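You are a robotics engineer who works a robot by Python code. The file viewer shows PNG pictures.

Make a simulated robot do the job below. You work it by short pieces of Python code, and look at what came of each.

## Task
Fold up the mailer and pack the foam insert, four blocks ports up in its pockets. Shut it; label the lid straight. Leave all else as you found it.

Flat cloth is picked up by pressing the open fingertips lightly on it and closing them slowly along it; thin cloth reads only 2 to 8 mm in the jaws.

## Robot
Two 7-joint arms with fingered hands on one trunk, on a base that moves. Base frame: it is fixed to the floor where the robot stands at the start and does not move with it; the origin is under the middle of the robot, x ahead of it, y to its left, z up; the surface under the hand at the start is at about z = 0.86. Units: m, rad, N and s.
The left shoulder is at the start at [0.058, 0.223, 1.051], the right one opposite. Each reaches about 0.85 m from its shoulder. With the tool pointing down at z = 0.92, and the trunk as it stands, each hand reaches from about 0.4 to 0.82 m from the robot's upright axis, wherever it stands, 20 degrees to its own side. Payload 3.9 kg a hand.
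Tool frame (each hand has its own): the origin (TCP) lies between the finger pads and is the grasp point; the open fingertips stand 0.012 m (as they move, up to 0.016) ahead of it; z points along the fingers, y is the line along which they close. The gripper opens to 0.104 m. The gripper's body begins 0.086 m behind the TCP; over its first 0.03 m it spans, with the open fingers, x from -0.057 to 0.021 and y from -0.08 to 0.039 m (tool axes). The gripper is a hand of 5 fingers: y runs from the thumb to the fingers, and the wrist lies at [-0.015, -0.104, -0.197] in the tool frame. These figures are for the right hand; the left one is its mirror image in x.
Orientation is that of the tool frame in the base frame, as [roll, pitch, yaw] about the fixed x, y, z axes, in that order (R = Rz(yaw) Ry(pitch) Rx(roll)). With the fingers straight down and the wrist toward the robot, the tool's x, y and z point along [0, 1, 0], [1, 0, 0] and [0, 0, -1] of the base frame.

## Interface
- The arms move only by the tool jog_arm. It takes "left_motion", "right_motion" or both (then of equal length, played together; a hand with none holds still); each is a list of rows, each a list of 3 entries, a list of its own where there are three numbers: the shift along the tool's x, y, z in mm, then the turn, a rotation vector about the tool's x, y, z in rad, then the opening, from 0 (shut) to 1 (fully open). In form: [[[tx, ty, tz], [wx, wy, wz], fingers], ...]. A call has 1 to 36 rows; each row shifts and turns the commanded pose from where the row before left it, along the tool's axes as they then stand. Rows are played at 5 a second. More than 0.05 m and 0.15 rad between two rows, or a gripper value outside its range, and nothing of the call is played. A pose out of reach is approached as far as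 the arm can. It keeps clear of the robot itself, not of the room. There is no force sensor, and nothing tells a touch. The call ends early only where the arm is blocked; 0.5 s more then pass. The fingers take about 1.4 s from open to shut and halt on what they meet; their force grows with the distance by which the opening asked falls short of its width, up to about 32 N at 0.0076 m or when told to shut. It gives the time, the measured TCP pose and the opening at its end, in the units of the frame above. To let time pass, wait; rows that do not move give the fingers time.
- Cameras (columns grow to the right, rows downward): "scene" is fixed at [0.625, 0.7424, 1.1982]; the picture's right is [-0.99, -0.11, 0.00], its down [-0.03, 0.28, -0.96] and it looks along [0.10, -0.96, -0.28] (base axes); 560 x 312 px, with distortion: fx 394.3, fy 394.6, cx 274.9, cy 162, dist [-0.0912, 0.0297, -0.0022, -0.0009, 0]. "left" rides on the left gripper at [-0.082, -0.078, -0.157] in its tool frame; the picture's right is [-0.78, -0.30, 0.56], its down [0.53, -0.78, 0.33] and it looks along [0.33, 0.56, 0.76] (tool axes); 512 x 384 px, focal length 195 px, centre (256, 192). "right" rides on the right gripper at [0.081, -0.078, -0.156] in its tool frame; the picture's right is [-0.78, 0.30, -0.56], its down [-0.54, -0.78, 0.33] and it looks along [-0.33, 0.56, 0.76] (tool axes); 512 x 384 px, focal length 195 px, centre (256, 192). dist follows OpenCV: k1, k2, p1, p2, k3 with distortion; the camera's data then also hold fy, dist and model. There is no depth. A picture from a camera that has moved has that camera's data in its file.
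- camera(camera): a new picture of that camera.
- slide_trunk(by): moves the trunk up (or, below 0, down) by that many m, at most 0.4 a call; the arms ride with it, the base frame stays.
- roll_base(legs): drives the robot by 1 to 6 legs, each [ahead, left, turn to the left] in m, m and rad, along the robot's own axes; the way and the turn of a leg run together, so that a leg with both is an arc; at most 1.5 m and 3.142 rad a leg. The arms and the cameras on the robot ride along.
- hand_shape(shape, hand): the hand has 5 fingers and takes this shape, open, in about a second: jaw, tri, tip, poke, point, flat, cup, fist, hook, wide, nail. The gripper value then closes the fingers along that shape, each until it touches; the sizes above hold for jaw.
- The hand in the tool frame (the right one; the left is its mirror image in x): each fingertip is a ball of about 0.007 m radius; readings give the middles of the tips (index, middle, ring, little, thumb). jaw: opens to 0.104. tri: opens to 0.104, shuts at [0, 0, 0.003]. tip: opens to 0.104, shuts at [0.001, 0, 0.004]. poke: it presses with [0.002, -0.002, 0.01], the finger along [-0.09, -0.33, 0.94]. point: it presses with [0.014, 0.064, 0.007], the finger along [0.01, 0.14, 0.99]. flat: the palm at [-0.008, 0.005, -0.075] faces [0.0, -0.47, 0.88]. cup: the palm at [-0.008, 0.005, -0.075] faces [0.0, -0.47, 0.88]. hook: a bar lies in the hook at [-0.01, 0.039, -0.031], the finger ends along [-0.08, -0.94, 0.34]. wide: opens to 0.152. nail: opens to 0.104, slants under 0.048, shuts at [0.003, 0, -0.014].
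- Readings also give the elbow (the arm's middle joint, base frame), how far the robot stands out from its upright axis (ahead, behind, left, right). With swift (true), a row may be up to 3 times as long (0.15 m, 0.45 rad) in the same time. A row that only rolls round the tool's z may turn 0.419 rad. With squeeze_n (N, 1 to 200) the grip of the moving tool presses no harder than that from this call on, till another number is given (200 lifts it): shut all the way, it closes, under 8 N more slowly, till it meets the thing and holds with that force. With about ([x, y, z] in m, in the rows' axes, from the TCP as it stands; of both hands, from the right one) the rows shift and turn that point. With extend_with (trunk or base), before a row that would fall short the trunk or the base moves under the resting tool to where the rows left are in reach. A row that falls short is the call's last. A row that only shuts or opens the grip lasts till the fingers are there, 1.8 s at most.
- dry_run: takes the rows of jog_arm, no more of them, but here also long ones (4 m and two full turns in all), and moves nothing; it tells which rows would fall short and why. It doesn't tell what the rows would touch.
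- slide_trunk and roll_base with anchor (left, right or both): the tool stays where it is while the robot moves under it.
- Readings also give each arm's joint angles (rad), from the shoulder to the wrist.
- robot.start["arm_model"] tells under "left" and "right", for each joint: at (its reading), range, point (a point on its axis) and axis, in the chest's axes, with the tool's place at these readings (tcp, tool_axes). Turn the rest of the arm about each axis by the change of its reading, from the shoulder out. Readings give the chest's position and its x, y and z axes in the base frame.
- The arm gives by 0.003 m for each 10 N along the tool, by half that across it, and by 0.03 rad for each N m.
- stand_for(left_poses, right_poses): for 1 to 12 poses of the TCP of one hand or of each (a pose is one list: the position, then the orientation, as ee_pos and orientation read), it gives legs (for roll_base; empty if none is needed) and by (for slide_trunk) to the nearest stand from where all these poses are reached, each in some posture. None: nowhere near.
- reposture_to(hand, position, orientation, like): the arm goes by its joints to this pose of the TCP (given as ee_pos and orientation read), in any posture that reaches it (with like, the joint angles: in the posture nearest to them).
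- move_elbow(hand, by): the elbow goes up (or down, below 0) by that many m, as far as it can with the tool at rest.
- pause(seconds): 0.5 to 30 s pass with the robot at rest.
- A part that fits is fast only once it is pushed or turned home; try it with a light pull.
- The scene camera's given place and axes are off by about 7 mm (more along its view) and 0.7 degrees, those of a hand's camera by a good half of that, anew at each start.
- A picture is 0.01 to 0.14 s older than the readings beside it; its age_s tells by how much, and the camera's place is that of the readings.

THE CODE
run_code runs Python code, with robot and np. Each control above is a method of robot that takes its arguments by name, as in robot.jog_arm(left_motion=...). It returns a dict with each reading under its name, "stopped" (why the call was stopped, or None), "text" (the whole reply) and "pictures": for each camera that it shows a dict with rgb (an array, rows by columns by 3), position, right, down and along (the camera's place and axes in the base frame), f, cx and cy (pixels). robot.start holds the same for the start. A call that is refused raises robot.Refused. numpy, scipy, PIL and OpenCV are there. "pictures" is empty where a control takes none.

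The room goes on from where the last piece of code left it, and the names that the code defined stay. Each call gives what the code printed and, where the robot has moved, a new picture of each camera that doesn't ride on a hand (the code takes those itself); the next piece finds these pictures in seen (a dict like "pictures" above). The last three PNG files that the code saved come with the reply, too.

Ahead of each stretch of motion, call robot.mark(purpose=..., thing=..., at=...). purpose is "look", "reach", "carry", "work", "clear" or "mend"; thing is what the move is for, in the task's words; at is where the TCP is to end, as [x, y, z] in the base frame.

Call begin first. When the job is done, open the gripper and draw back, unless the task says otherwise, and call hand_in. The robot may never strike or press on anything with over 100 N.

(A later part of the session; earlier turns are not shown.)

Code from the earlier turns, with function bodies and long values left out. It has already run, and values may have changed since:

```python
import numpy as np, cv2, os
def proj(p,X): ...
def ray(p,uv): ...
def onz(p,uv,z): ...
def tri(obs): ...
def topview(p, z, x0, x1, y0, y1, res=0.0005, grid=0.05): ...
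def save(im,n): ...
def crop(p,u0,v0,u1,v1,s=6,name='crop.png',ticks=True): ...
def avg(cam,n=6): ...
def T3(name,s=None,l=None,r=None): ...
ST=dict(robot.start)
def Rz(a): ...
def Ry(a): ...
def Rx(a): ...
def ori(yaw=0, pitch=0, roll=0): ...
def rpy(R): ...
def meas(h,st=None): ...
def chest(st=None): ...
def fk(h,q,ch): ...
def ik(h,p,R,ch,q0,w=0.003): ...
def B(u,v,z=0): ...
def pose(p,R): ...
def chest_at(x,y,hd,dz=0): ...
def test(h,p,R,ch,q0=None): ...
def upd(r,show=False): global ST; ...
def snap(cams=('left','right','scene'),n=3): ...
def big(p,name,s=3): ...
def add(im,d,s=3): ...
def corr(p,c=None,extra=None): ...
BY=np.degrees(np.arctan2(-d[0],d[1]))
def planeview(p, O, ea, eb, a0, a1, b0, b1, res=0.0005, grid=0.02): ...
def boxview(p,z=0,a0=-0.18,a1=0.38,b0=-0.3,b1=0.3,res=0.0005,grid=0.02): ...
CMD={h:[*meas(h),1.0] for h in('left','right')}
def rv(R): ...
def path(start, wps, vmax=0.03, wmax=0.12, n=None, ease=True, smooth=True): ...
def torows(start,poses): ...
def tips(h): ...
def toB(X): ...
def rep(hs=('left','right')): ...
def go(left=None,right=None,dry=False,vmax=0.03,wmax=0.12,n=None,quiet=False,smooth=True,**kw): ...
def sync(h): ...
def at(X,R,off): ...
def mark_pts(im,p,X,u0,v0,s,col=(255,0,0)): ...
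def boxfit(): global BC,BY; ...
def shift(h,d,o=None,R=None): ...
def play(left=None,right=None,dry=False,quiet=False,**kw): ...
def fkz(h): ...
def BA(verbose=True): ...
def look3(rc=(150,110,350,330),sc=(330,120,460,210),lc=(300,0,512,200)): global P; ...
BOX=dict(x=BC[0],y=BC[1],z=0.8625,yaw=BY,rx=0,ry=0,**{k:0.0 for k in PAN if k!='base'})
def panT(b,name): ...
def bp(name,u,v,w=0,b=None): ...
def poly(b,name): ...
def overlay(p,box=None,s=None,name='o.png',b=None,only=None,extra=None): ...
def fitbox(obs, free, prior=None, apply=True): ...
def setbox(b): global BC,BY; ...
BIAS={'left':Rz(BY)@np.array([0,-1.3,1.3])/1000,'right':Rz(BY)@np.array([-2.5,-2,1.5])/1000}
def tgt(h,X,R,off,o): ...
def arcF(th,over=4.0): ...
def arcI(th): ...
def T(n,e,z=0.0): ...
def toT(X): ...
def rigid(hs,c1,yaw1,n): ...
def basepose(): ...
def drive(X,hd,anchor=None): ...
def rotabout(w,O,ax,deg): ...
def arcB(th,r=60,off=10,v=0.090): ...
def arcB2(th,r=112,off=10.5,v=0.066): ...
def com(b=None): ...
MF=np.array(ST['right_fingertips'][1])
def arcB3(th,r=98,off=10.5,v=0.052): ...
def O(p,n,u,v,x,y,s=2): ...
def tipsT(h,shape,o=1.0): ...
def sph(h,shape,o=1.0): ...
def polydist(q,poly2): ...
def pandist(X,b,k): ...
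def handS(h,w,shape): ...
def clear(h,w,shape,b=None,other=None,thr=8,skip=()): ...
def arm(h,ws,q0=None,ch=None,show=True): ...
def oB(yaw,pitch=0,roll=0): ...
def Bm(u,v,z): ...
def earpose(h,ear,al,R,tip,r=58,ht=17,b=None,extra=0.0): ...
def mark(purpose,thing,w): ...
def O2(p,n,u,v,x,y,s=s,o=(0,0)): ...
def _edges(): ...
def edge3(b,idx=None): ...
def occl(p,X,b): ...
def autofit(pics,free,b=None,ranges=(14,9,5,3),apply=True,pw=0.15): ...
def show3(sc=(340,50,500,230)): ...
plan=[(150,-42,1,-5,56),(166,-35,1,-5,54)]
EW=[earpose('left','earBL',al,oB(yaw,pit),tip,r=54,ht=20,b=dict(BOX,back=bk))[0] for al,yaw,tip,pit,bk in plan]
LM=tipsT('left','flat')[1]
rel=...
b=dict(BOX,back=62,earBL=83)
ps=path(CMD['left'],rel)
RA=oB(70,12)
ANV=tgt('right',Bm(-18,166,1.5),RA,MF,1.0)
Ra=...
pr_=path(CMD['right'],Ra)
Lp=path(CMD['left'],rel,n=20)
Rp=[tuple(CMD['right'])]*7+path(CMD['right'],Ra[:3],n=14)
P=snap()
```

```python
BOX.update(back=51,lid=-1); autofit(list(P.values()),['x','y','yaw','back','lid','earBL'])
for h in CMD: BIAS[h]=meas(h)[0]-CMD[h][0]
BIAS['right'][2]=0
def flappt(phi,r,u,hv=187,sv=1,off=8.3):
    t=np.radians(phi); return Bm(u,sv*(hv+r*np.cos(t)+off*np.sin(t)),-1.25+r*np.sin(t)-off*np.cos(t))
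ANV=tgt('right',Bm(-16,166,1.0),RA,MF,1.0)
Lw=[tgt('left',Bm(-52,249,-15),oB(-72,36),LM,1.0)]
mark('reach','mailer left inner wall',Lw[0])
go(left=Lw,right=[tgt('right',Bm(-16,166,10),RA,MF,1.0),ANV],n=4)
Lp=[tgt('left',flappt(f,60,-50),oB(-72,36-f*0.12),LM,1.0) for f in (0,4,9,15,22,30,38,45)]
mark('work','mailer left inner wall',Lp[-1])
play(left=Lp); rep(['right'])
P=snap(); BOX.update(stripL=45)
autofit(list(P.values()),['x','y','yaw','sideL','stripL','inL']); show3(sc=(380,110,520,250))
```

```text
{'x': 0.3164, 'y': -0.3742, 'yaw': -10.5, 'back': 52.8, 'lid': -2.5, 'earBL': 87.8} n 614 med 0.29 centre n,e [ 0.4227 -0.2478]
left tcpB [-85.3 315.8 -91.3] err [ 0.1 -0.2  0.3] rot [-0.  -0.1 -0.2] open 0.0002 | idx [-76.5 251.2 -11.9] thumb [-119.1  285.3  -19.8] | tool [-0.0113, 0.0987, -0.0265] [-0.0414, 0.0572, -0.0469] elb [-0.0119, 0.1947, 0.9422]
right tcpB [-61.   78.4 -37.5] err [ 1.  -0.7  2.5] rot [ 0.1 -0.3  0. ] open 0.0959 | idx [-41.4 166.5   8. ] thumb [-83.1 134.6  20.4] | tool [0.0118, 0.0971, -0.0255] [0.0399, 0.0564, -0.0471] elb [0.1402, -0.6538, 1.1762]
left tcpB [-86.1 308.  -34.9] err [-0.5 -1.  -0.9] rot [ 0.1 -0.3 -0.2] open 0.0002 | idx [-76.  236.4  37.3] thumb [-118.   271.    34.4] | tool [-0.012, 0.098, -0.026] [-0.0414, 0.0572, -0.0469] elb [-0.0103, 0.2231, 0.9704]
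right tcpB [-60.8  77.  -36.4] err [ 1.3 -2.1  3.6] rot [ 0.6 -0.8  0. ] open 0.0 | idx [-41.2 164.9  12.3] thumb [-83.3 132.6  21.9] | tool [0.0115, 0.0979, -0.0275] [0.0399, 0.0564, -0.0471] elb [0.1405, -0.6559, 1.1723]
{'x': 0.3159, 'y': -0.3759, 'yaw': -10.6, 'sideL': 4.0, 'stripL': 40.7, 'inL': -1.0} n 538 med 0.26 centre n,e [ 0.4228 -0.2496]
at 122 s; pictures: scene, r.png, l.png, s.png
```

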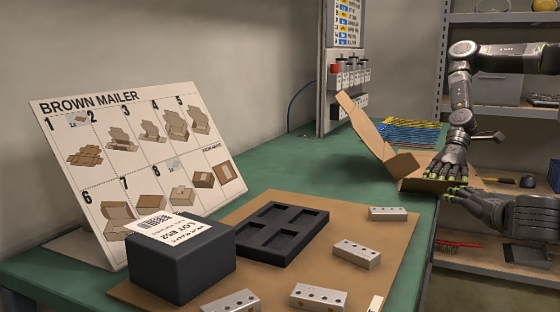

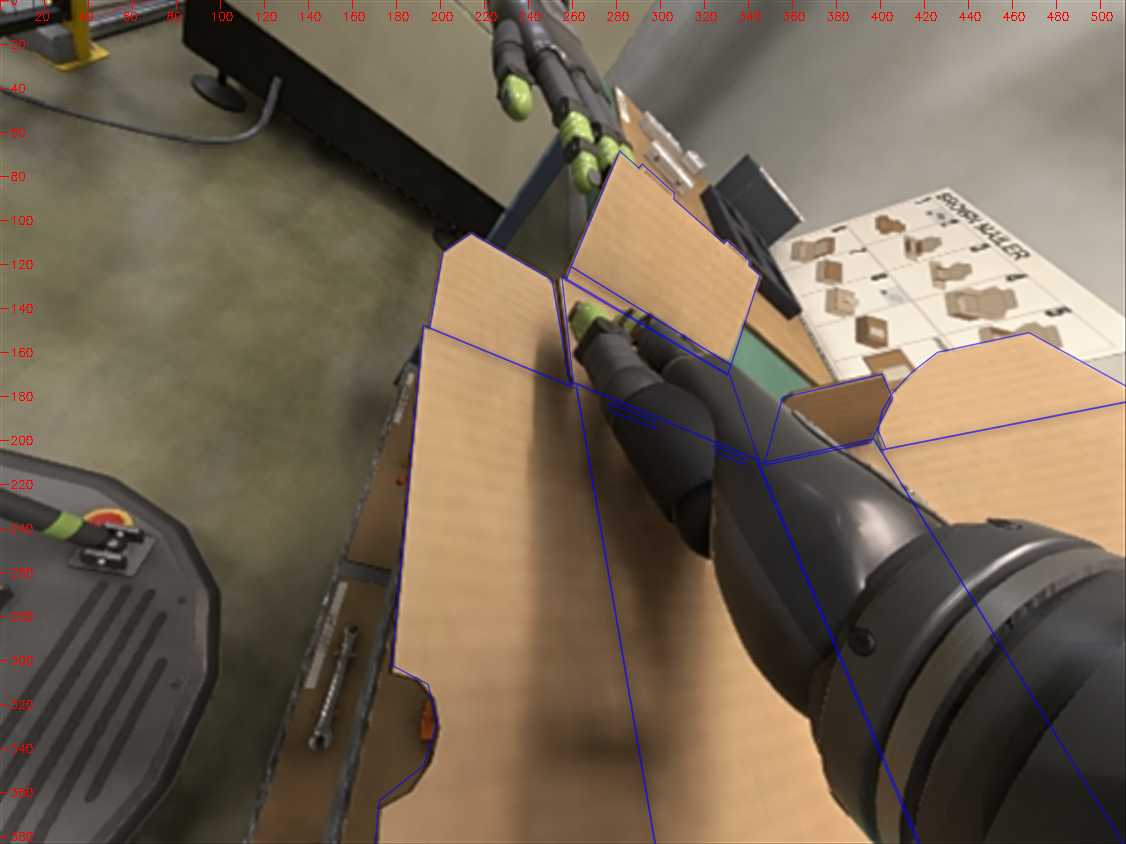

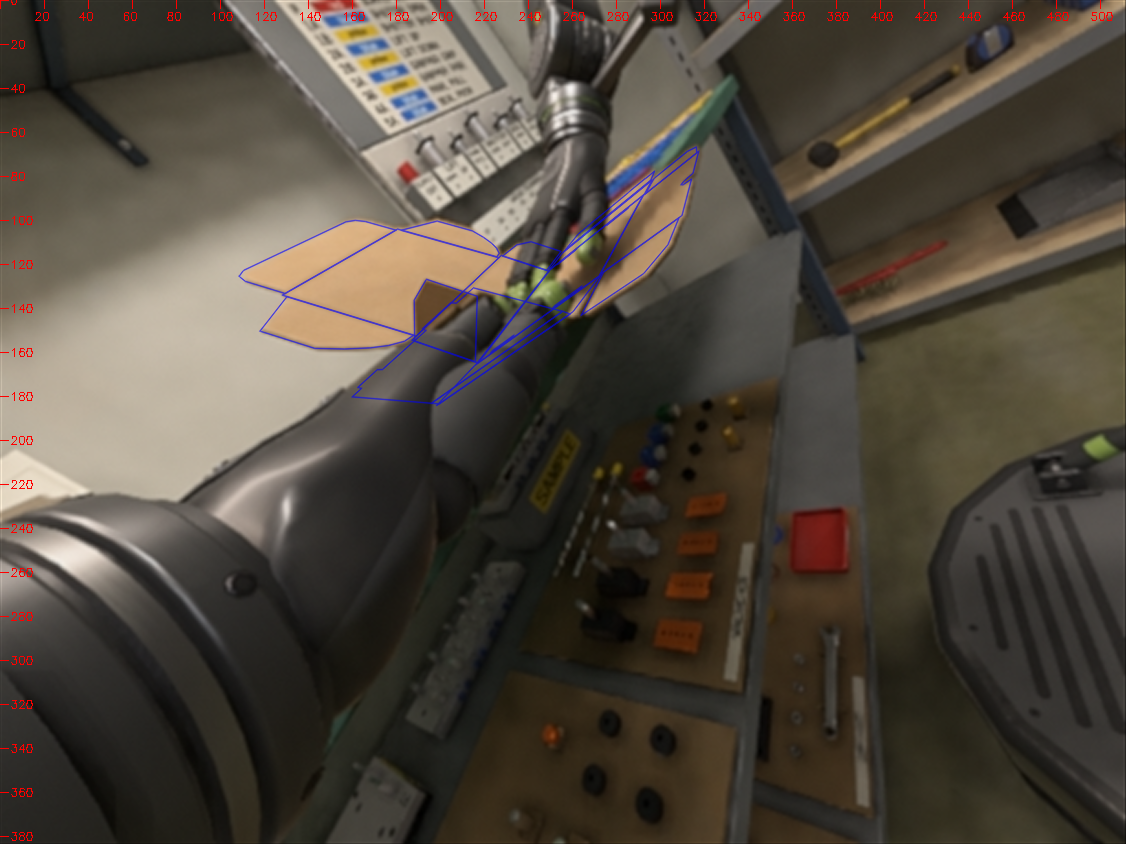

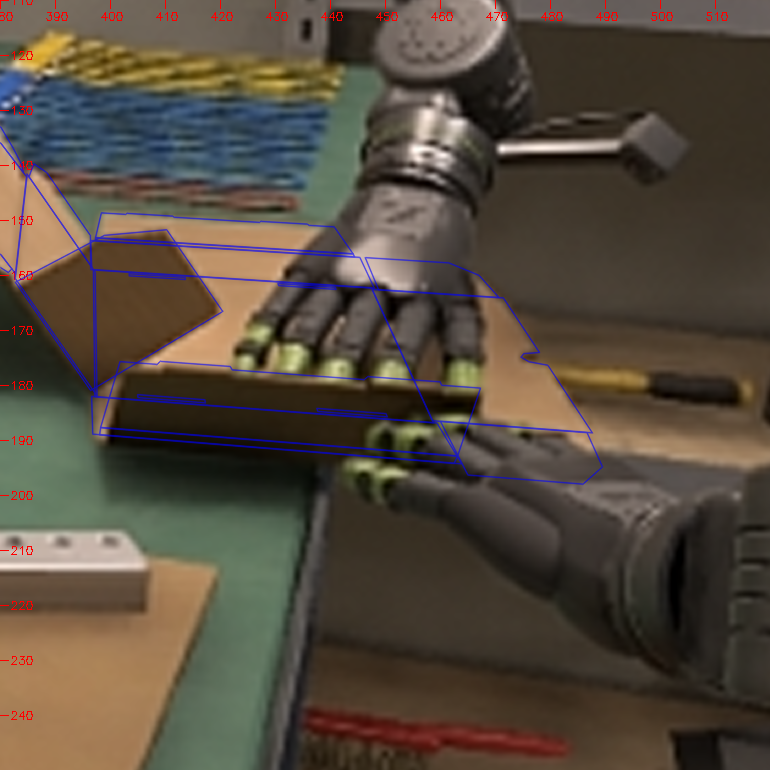

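```python
Lp=[tgt('left',flappt(f,58,-46),oB(-72-(f-45)*0.15,30.6-(f-45)*0.2),LM,1.0) for f in (52,62,73,84,94,103,110,115)]
for f,w in zip((52,62,73,84,94,103,110,115),Lp): print(f,clear('left',w,'flat',dict(BOX,sideL=0,stripL=f,inL=0),('right',CMD['right'],'flat')))
mark('work','mailer left inner wall',Lp[-1])
play(left=Lp); rep(['right'])
P=snap(); BOX.update(stripL=110,sideL=1)
autofit(list(P.values()),['x','y','yaw','sideL','stripL','inL']); 
crop(P['right'],220,50,420,220,5.5,'r.png'); overlay(P['right'],box=(220,50,420,220),s=5.5,name='l.png'); overlay(P['scene'],box=(380,110,520,250),name='s.png',s=6)
```

```text
52 ['inL:midT 0']
62 ['inL:midT 0']
73 ['inL:midT 0']
84 ['inL:midT 0']
94 ['inL:midT 0']
103 ['inL:midT 0']
110 ['inL:midT 0']
115 ['inL:midT 0']
left tcpB [-70.2 263.7   7.1] err [-0.6  0.  -0.1] rot [-0.3 -0.   0.2] open 0.0962 | idx [-70.2 177.7  58. ] thumb [-105.7  217.4   68.6] | tool [-0.0116, 0.0963, -0.0239] [-0.0414, 0.0572, -0.0469] elb [0.0904, 0.2505, 1.0106]
right tcpB [-60.7  78.7 -36.5] err [ 1.3 -2.   3.5] rot [ 0.8 -0.8  0.1] open 0.096 | idx [-40.7 165.   10.1] thumb [-83.4 134.   22. ] | tool [0.0104, 0.0962, -0.0255] [0.0399, 0.0564, -0.0471] elb [0.143, -0.656, 1.1733]
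{'x': 0.3172, 'y': -0.378, 'yaw': -9.6, 'sideL': -0.8, 'stripL': 114.2, 'inL': -0.5} n 506 med 0.27 centre n,e [ 0.4248 -0.2511]
at 124 s; pictures: scene, r.png, l.png, s.png
```

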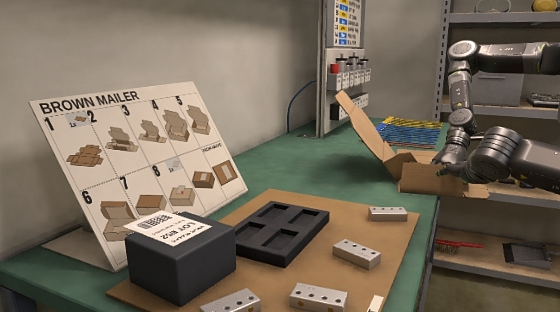

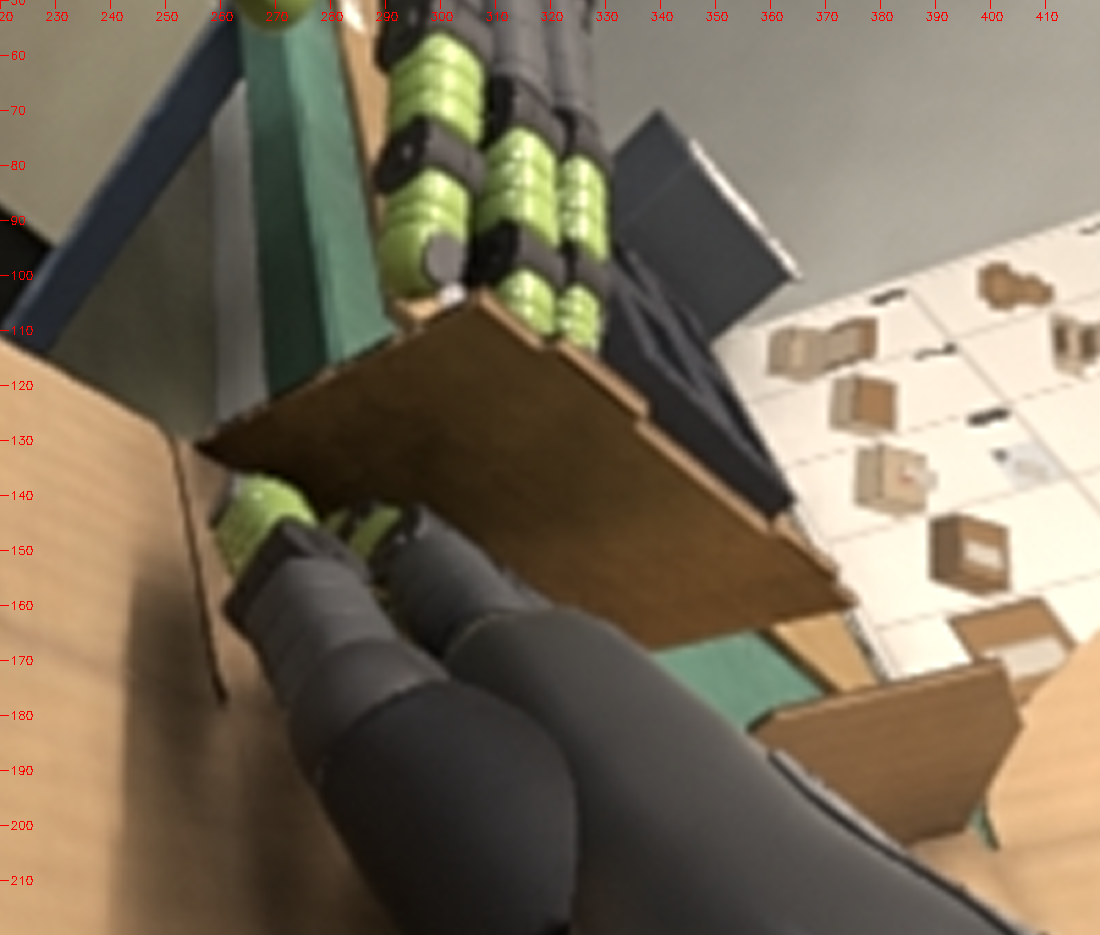

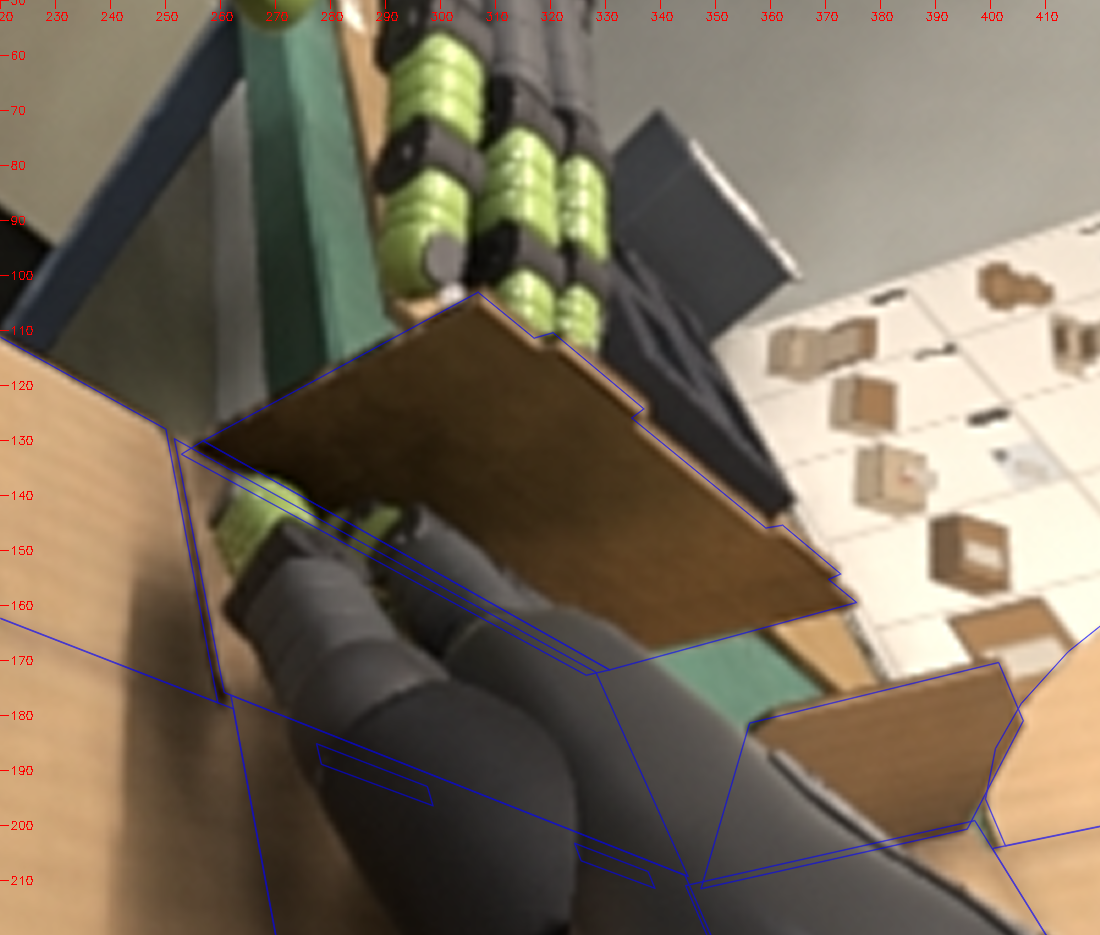

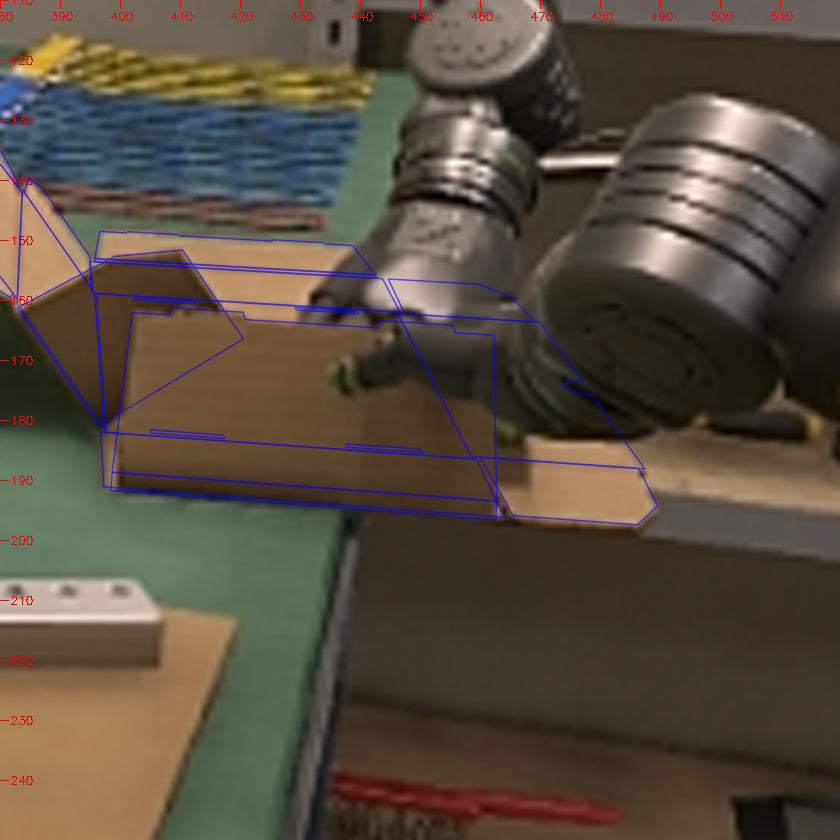

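```python
for s0 in (57,85,114):
    autofit(list(P.values()),['x','y','yaw','sideL','stripL','inL'],b=dict(BOX,stripL=s0,inL=114-s0),apply=False,pw=0.02)
im=P['right']['rgb'].astype(float); g=(255*(im/255)**0.55).astype(np.uint8)
crop(g,240,110,290,160,20,'r.png'); crop(P['left'],130,60,330,220,5.5,'l.png'); overlay(P['left'],box=(130,60,330,220),s=5.5,name='s.png')
```

```text
{'x': 0.3172, 'y': -0.378, 'yaw': -9.6, 'sideL': -1.0, 'stripL': 116.2, 'inL': -2.3} n 505 med 0.25 centre n,e [ 0.4248 -0.2511]
{'x': 0.3172, 'y': -0.378, 'yaw': -9.6, 'sideL': -0.9, 'stripL': 117.9, 'inL': -4.7} n 506 med 0.25 centre n,e [ 0.4248 -0.2511]
{'x': 0.3172, 'y': -0.378, 'yaw': -9.6, 'sideL': -0.9, 'stripL': 119.0, 'inL': -5.5} n 505 med 0.25 centre n,e [ 0.4248 -0.2511]
at 124 s; pictures: r.png, l.png, s.png
```

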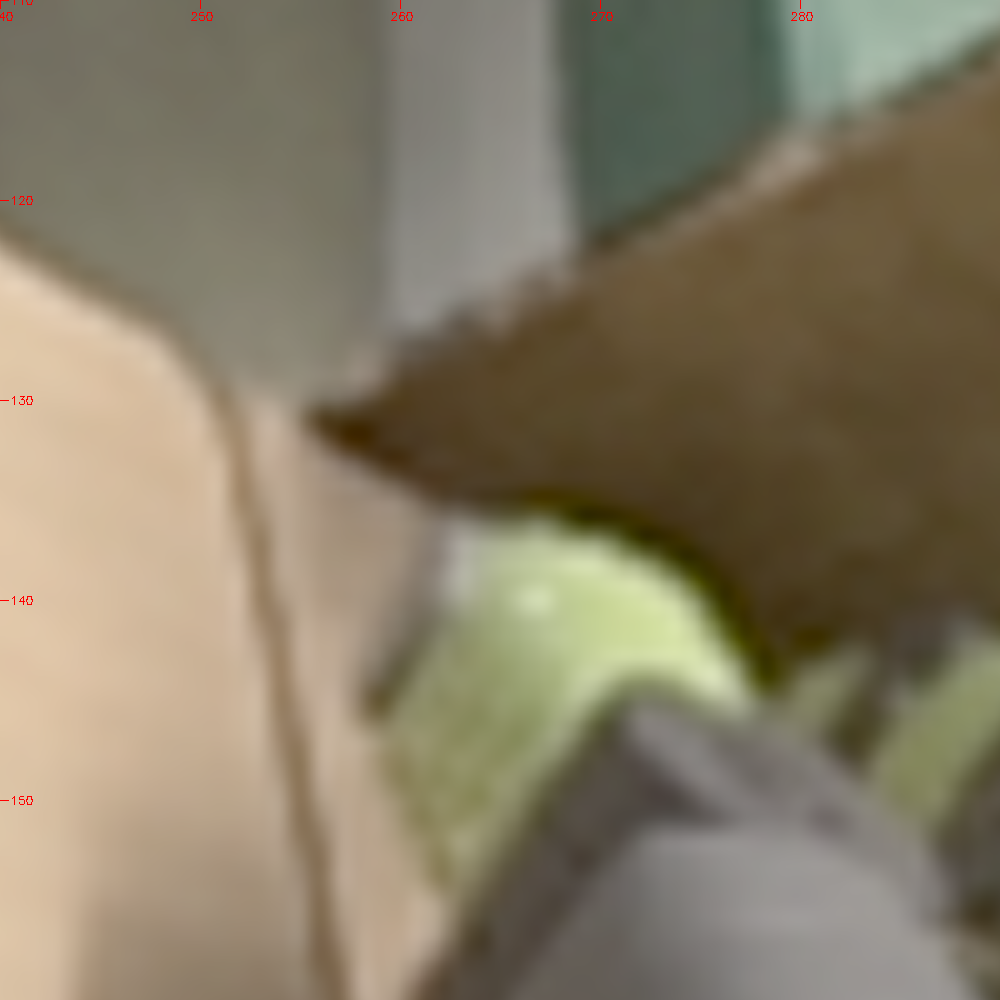

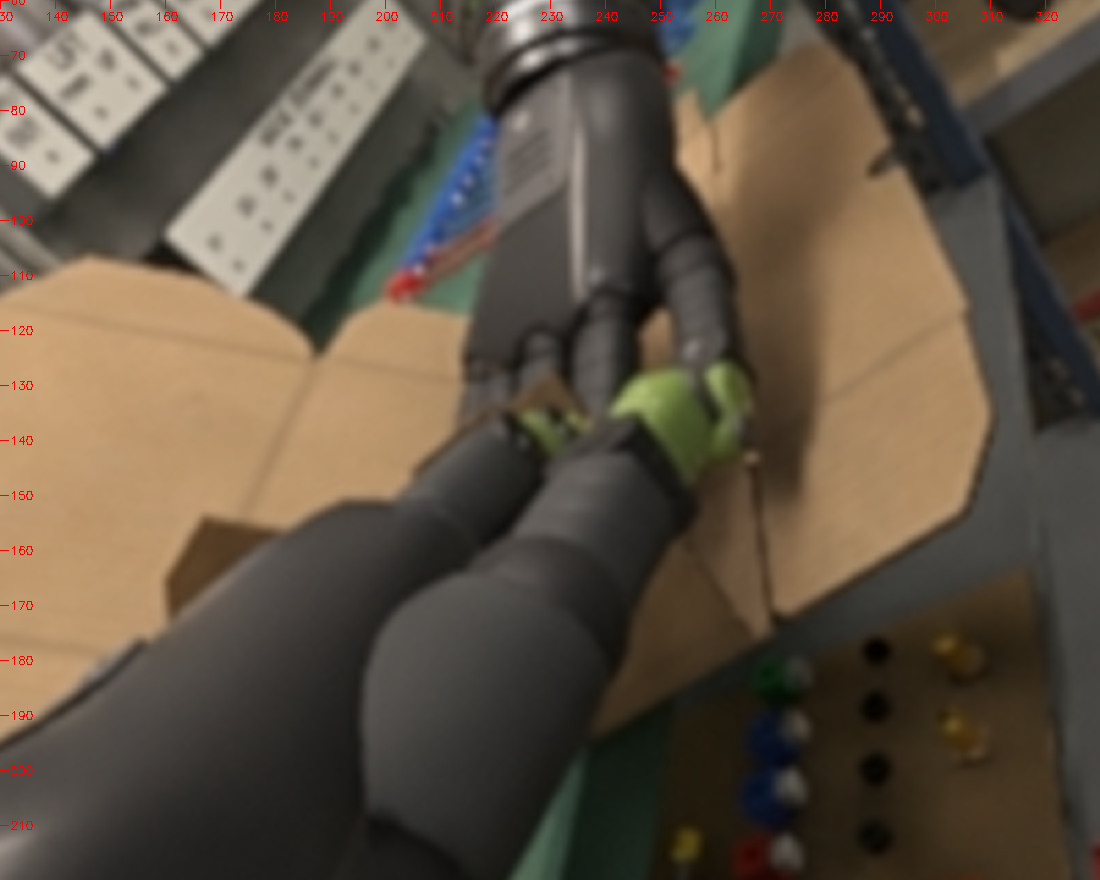

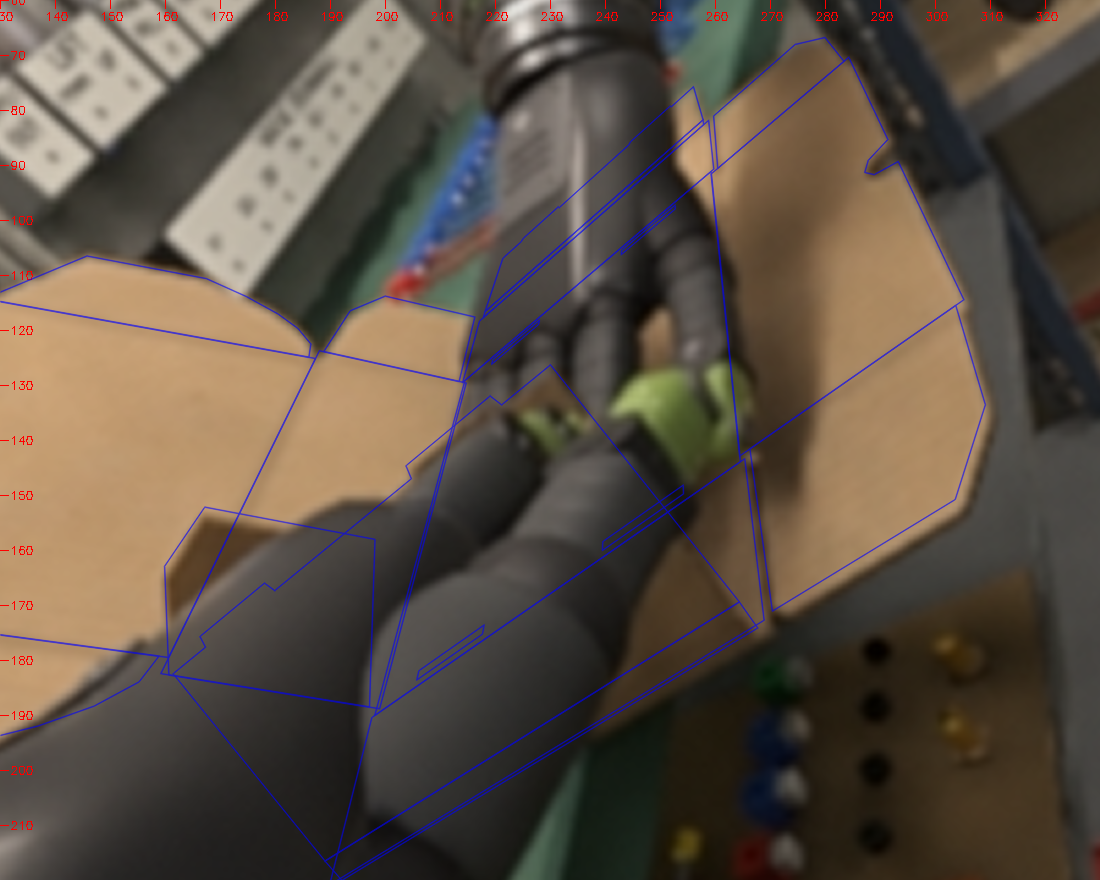

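```python
BOX.update(stripL=114,inL=0,sideL=0)
fs=(120,124,127,130,133,137,142,146,150)
Lp=[tgt('left',flappt(f,57,-44),oB(-83,16.6-(f-115)*0.3),LM,1.0) for f in fs]
Rq=[(-17,168,2),(-17,166,10),(-18,150,13),(-20,125,13),(-22,104,11),(-22,98,6),(-22,98,2),(-22,98,1),(-22,98,1)]
Rp=[tgt('right',Bm(*q),RA,MF,1.0) for q in Rq]
for f,w,r in zip(fs,Lp,Rp): print(f,clear('left',w,'flat',dict(BOX,stripL=f),('right',r,'flat')),clear('right',r,'flat',dict(BOX,stripL=f),skip=('table','base')))
mark('work','mailer left inner wall',Lp[-1])
play(left=Lp,right=Rp)
P=snap(); BOX.update(stripL=148)
autofit(list(P.values()),['x','y','yaw','sideL','stripL','inL'],pw=0.03); 
crop(P['right'],180,50,400,220,5,'r.png'); overlay(P['right'],box=(180,50,400,220),s=5,name='l.png'); overlay(P['scene'],box=(380,110,520,250),name='s.png',s=6)
```

```text
120 ['inL:midT 0'] ['sideL:midT -5', 'stripL:midT 7', 'inL:midT 6']
124 ['inL:midT 0', 'HAND:midT-idx 19'] ['sideL:midT 3', 'inL:idxT 2']
127 ['inL:midT 0', 'HAND:midT-idx 22'] ['sideL:midT 6']
130 ['inL:midT 0'] ['sideL:midT 6']
133 ['inL:midT 0'] []
137 ['inL:midT 0'] []
142 ['inL:midT 0'] []
146 ['inL:midT 0'] []
150 ['inL:midT 0'] []
left tcpB [-67.5 241.4   5.2] err [ 0.1 -1.5  0.2] rot [-0.1 -0.4  0. ] open 0.0962 | idx [-67.8 147.4  39.2] thumb [-102.6  184.8   57.7] | tool [-0.0116, 0.0963, -0.0239] [-0.0414, 0.0572, -0.0469] elb [0.1348, 0.2378, 1.0154]
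right tcpB [-68.6   9.8 -37.2] err [ 0.7 -2.   2.8] rot [ 0.3 -0.6  0.2] open 0.0 | idx [-49.4  97.6   7. ] thumb [-90.4  66.   20.8] | tool [0.0128, 0.0964, -0.0239] [0.0399, 0.0564, -0.0471] elb [0.0888, -0.7033, 1.1844]
{'x': 0.3176, 'y': -0.3786, 'yaw': -7.3, 'sideL': -19.3, 'stripL': 177.6, 'inL': -34.3} n 390 med 1.02 centre n,e [ 0.4253 -0.2517]
at 127 s; pictures: scene, r.png, l.png, s.png
```

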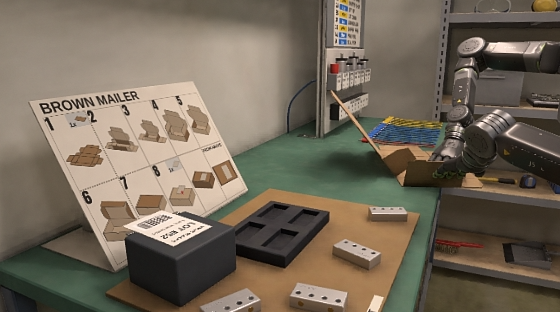

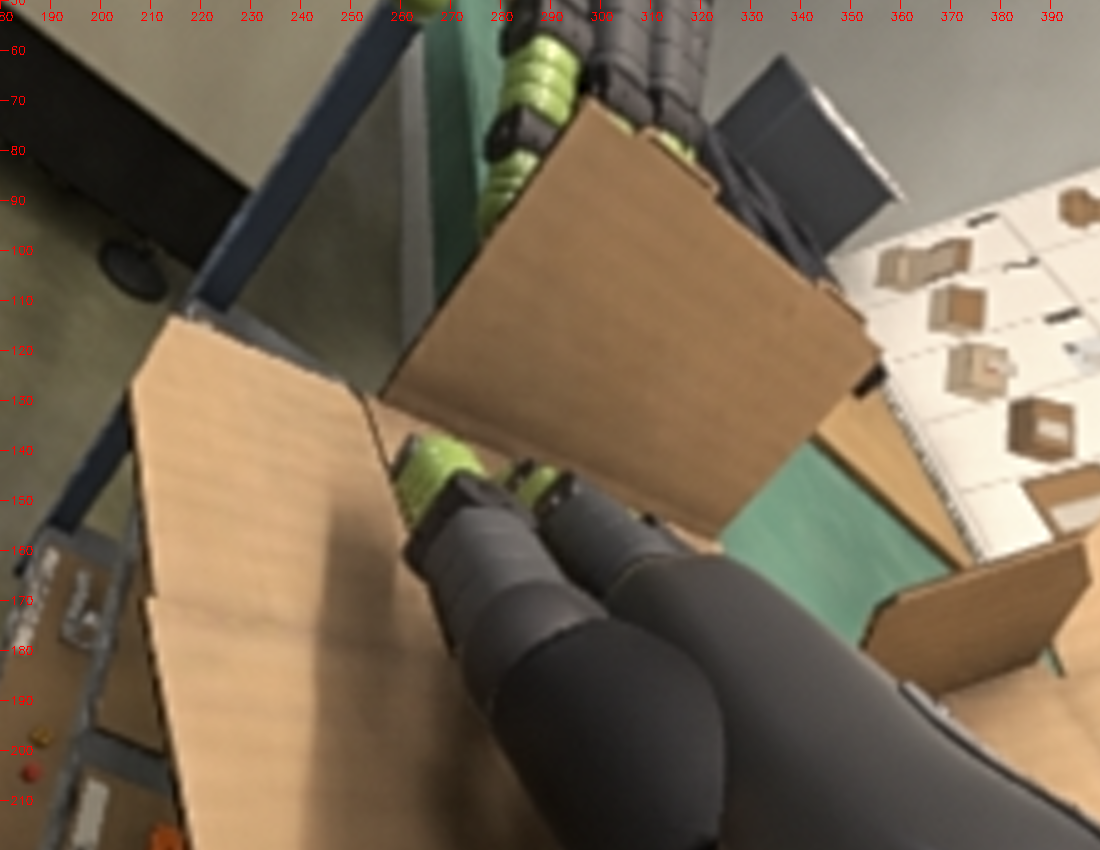

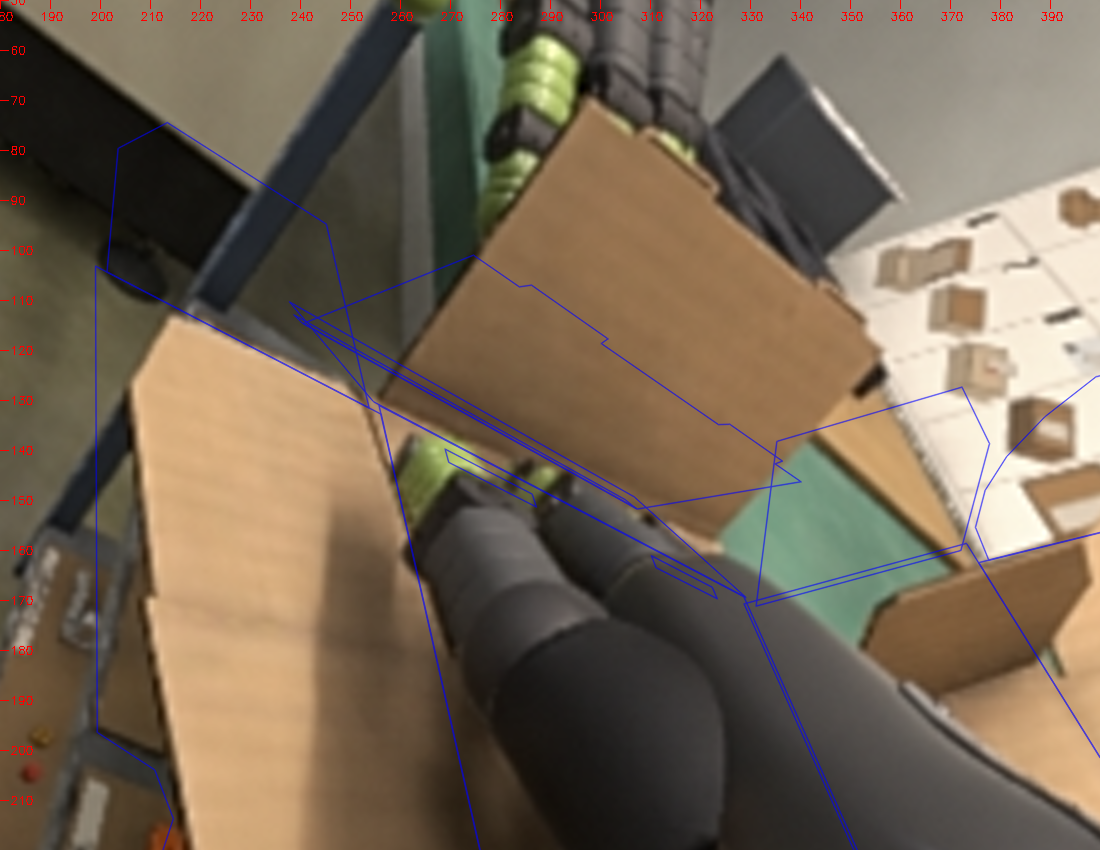

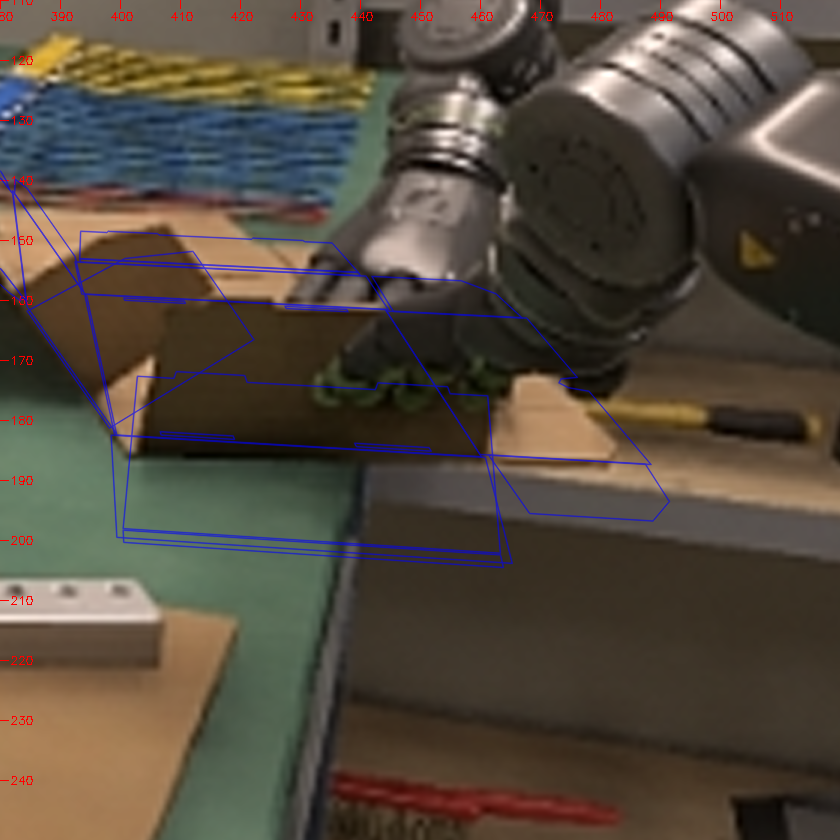

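```python
pr=P['right']; o=(180,50)
BOX.update(sideL=0,stripL=75,inL=0)
obs=[O2(pr,'inL',-71,261,587,97,5,o),O2(pr,'inL',71,261,880,352,5,o),O2(pr,'sideL',-78,187,372,397,5,o),O2(pr,'sideL',75,187,722,542,5,o),O2(pr,'earFL',-128,187,172,316,5,o),O2(pr,'earFL',-141,162,133,383,5,o)]
fitbox(obs,['x','y','yaw','stripL'])
autofit(list(P.values()),['x','y','yaw','stripL','back','lid','earBL']); show3(sc=(320,70,520,230)); rep()
print('COM n',toT(com()))
```

```text
{'x': np.float64(0.3316), 'y': np.float64(-0.4376), 'yaw': np.float64(0.0), 'stripL': np.float64(75.3)} res [[-0.4, 0.6], [0.1, -0.2], [-1.0, -0.1], [-1.5, 0.6], [0.8, -0.2], [0.2, 0.0]]
{'x': 0.3313, 'y': -0.4382, 'yaw': 0.4, 'stripL': 75.7, 'back': 53.0, 'lid': -3.0, 'earBL': 86.7} n 550 med 0.28 centre n,e [ 0.4581 -0.3033]
left tcpB [-38.4 309.7   5.2] err [-0.2 -1.5  0.2] rot [-0.1 -0.4  0. ] open 0.0962 | idx [-55.  217.3  39.2] thumb [-82.8 260.1  57.7] | tool [-0.0116, 0.0963, -0.0239] [-0.0414, 0.0572, -0.0469] elb [0.1348, 0.2378, 1.0154]
right tcpB [-79.6  81.9 -37.2] err [ 0.3 -2.   2.8] rot [ 0.3 -0.6  0.2] open 0.0 | idx [-45.5 165.    7. ] thumb [-91.4 141.   20.8] | tool [0.0128, 0.0964, -0.0239] [0.0399, 0.0564, -0.0471] elb [0.0888, -0.7033, 1.1844]
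COM n [ 0.50968637 -0.28738024  0.04694943]
at 127 s; pictures: r.png, l.png, s.png
```

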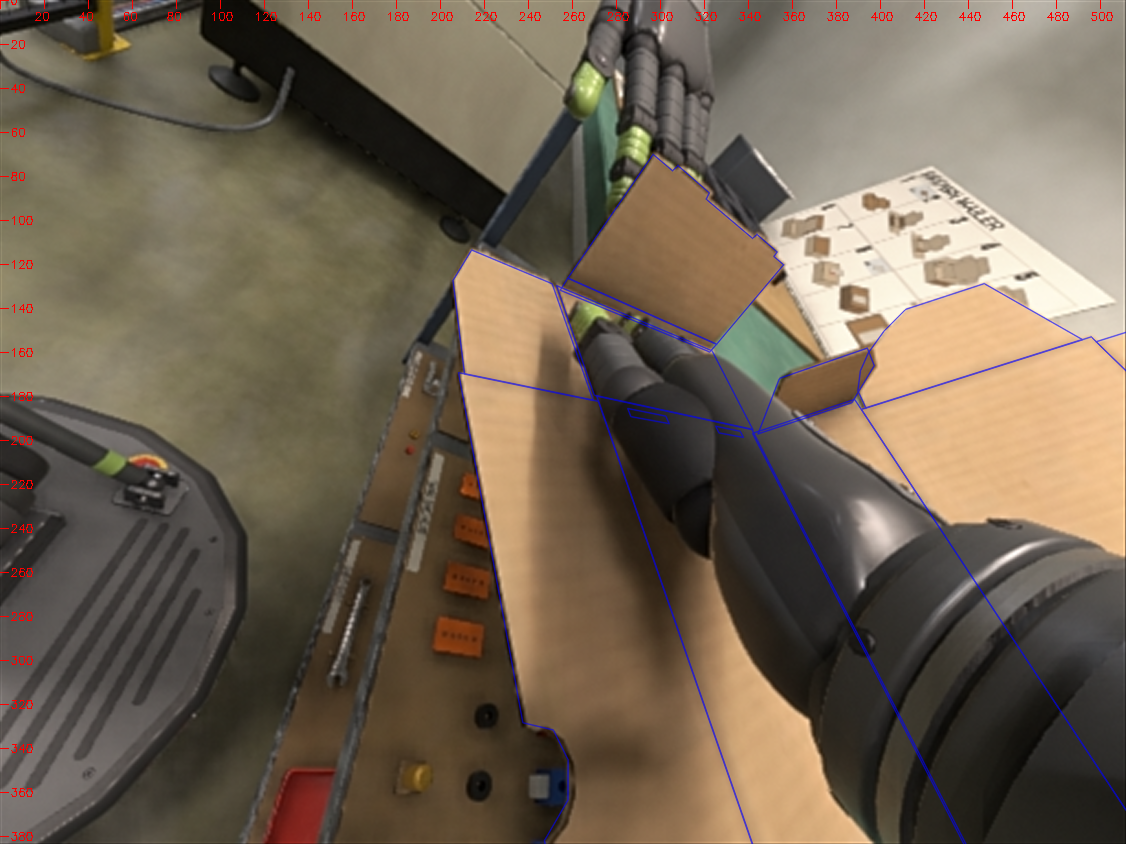

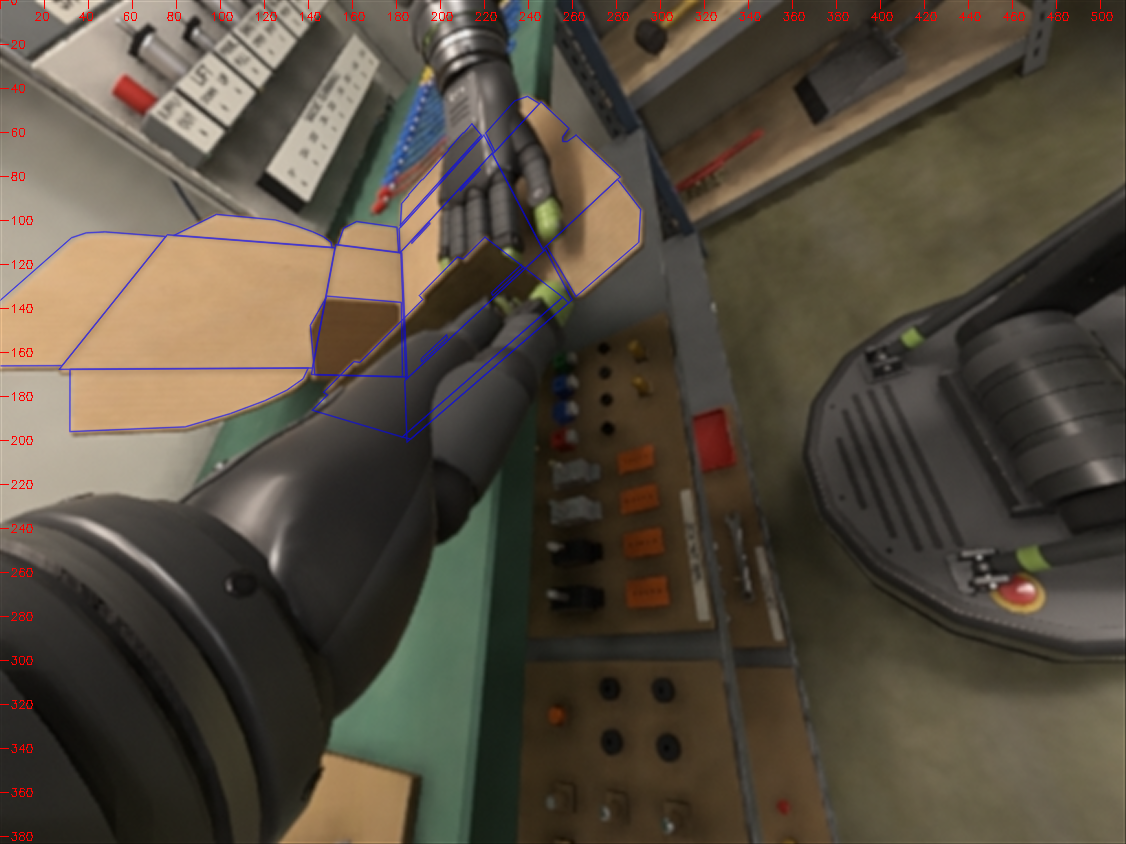

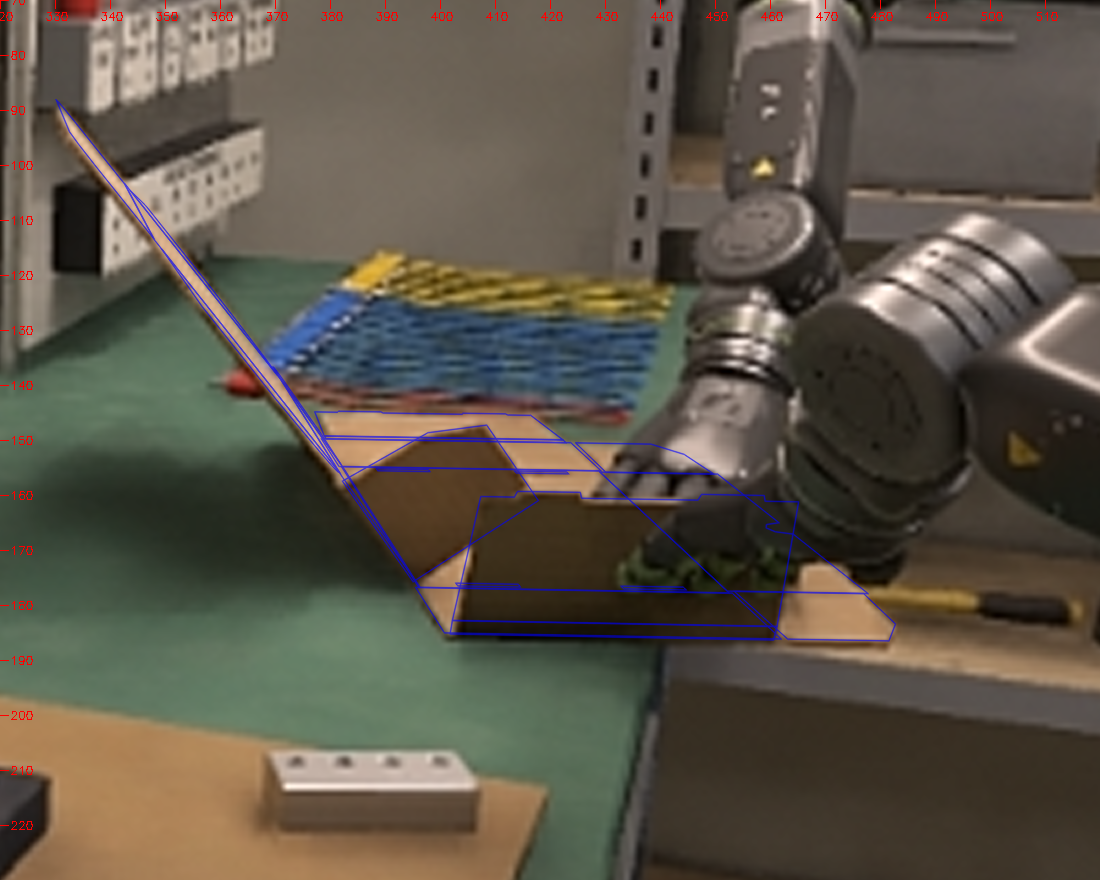

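```python
print(toB(tips('right'))*1000)
BIAS['right']=Rz(BY)@np.array([0.0008,-0.0015,0]); RAc=CMD['right'][1]
Rw=[tgt('right',Bm(-18,170,10),RAc,MF,1.0),tgt('right',Bm(-14,190,10),RAc,MF,1.0),tgt('right',Bm(-8,250,10),RAc,MF,1.0)]
Lw=shift('left',[3,25,3])+shift('left',[10,95,18])
mark('mend','mailer',Rw[-1])
go(left=Lw,right=Rw,vmax=0.014,n=9)
P=snap()
b=dict(BOX); c=Bm(0,58,0); b.update(x=c[0],y=c[1],yaw=-4)
autofit(list(P.values()),['x','y','yaw','stripL'],b=b,ranges=(24,16,10,5,3),pw=0.03); show3(sc=(320,70,520,230)); rep()
```

```text
[[-45.49110226 164.99207111   7.0474865 ]
 [-19.53854966 162.86625087   6.97066271]
 [ -5.20550632 142.93992947   7.47621616]
 [  0.62667971 109.95197553  14.85120772]
 [-91.37557373 140.95580863  20.81423499]]
left tcpB [-30.  406.2  22.9] err [-1.8 -0.1 -0.1] rot [-0.1 -0.4 -0.1] open 0.0962 | idx [-46.8 313.8  56.9] thumb [-74.5 356.7  75.4] | tool [-0.0116, 0.0963, -0.0239] [-0.0414, 0.0572, -0.0469] elb [0.0781, 0.2691, 1.0482]
right tcpB [-70.  171.5 -30.1] err [-0.8 -1.   0.9] rot [-0.2 -0.2 -0.2] open 0.0 | idx [-34.8 254.7  13.2] thumb [-80.8 231.2  27.5] | tool [0.0128, 0.0964, -0.0239] [0.0399, 0.0564, -0.0471] elb [0.1546, -0.6409, 1.1826]
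{'x': 0.3247, 'y': -0.3738, 'yaw': -4.2, 'stripL': 56.4} n 553 med 0.24 centre n,e [ 0.4305 -0.2447]
left tcpB [-50.8 338.8  22.9] err [-1.8 -0.2 -0.1] rot [-0.1 -0.4 -0.1] open 0.0962 | idx [-60.2 245.4  56.9] thumb [-91.2 285.9  75.4] | tool [-0.0116, 0.0963, -0.0239] [-0.0414, 0.0572, -0.0469] elb [0.0781, 0.2691, 1.0482]
right tcpB [-72.1 101.7 -30.1] err [-0.7 -1.1  0.9] rot [-0.2 -0.2 -0.2] open 0.0 | idx [-43.6 187.4  13.2] thumb [-87.6 160.3  27.5] | tool [0.0128, 0.0964, -0.0239] [0.0399, 0.0564, -0.0471] elb [0.1546, -0.6409, 1.1826]
at 129 s; pictures: scene, r.png, l.png, s.png
```

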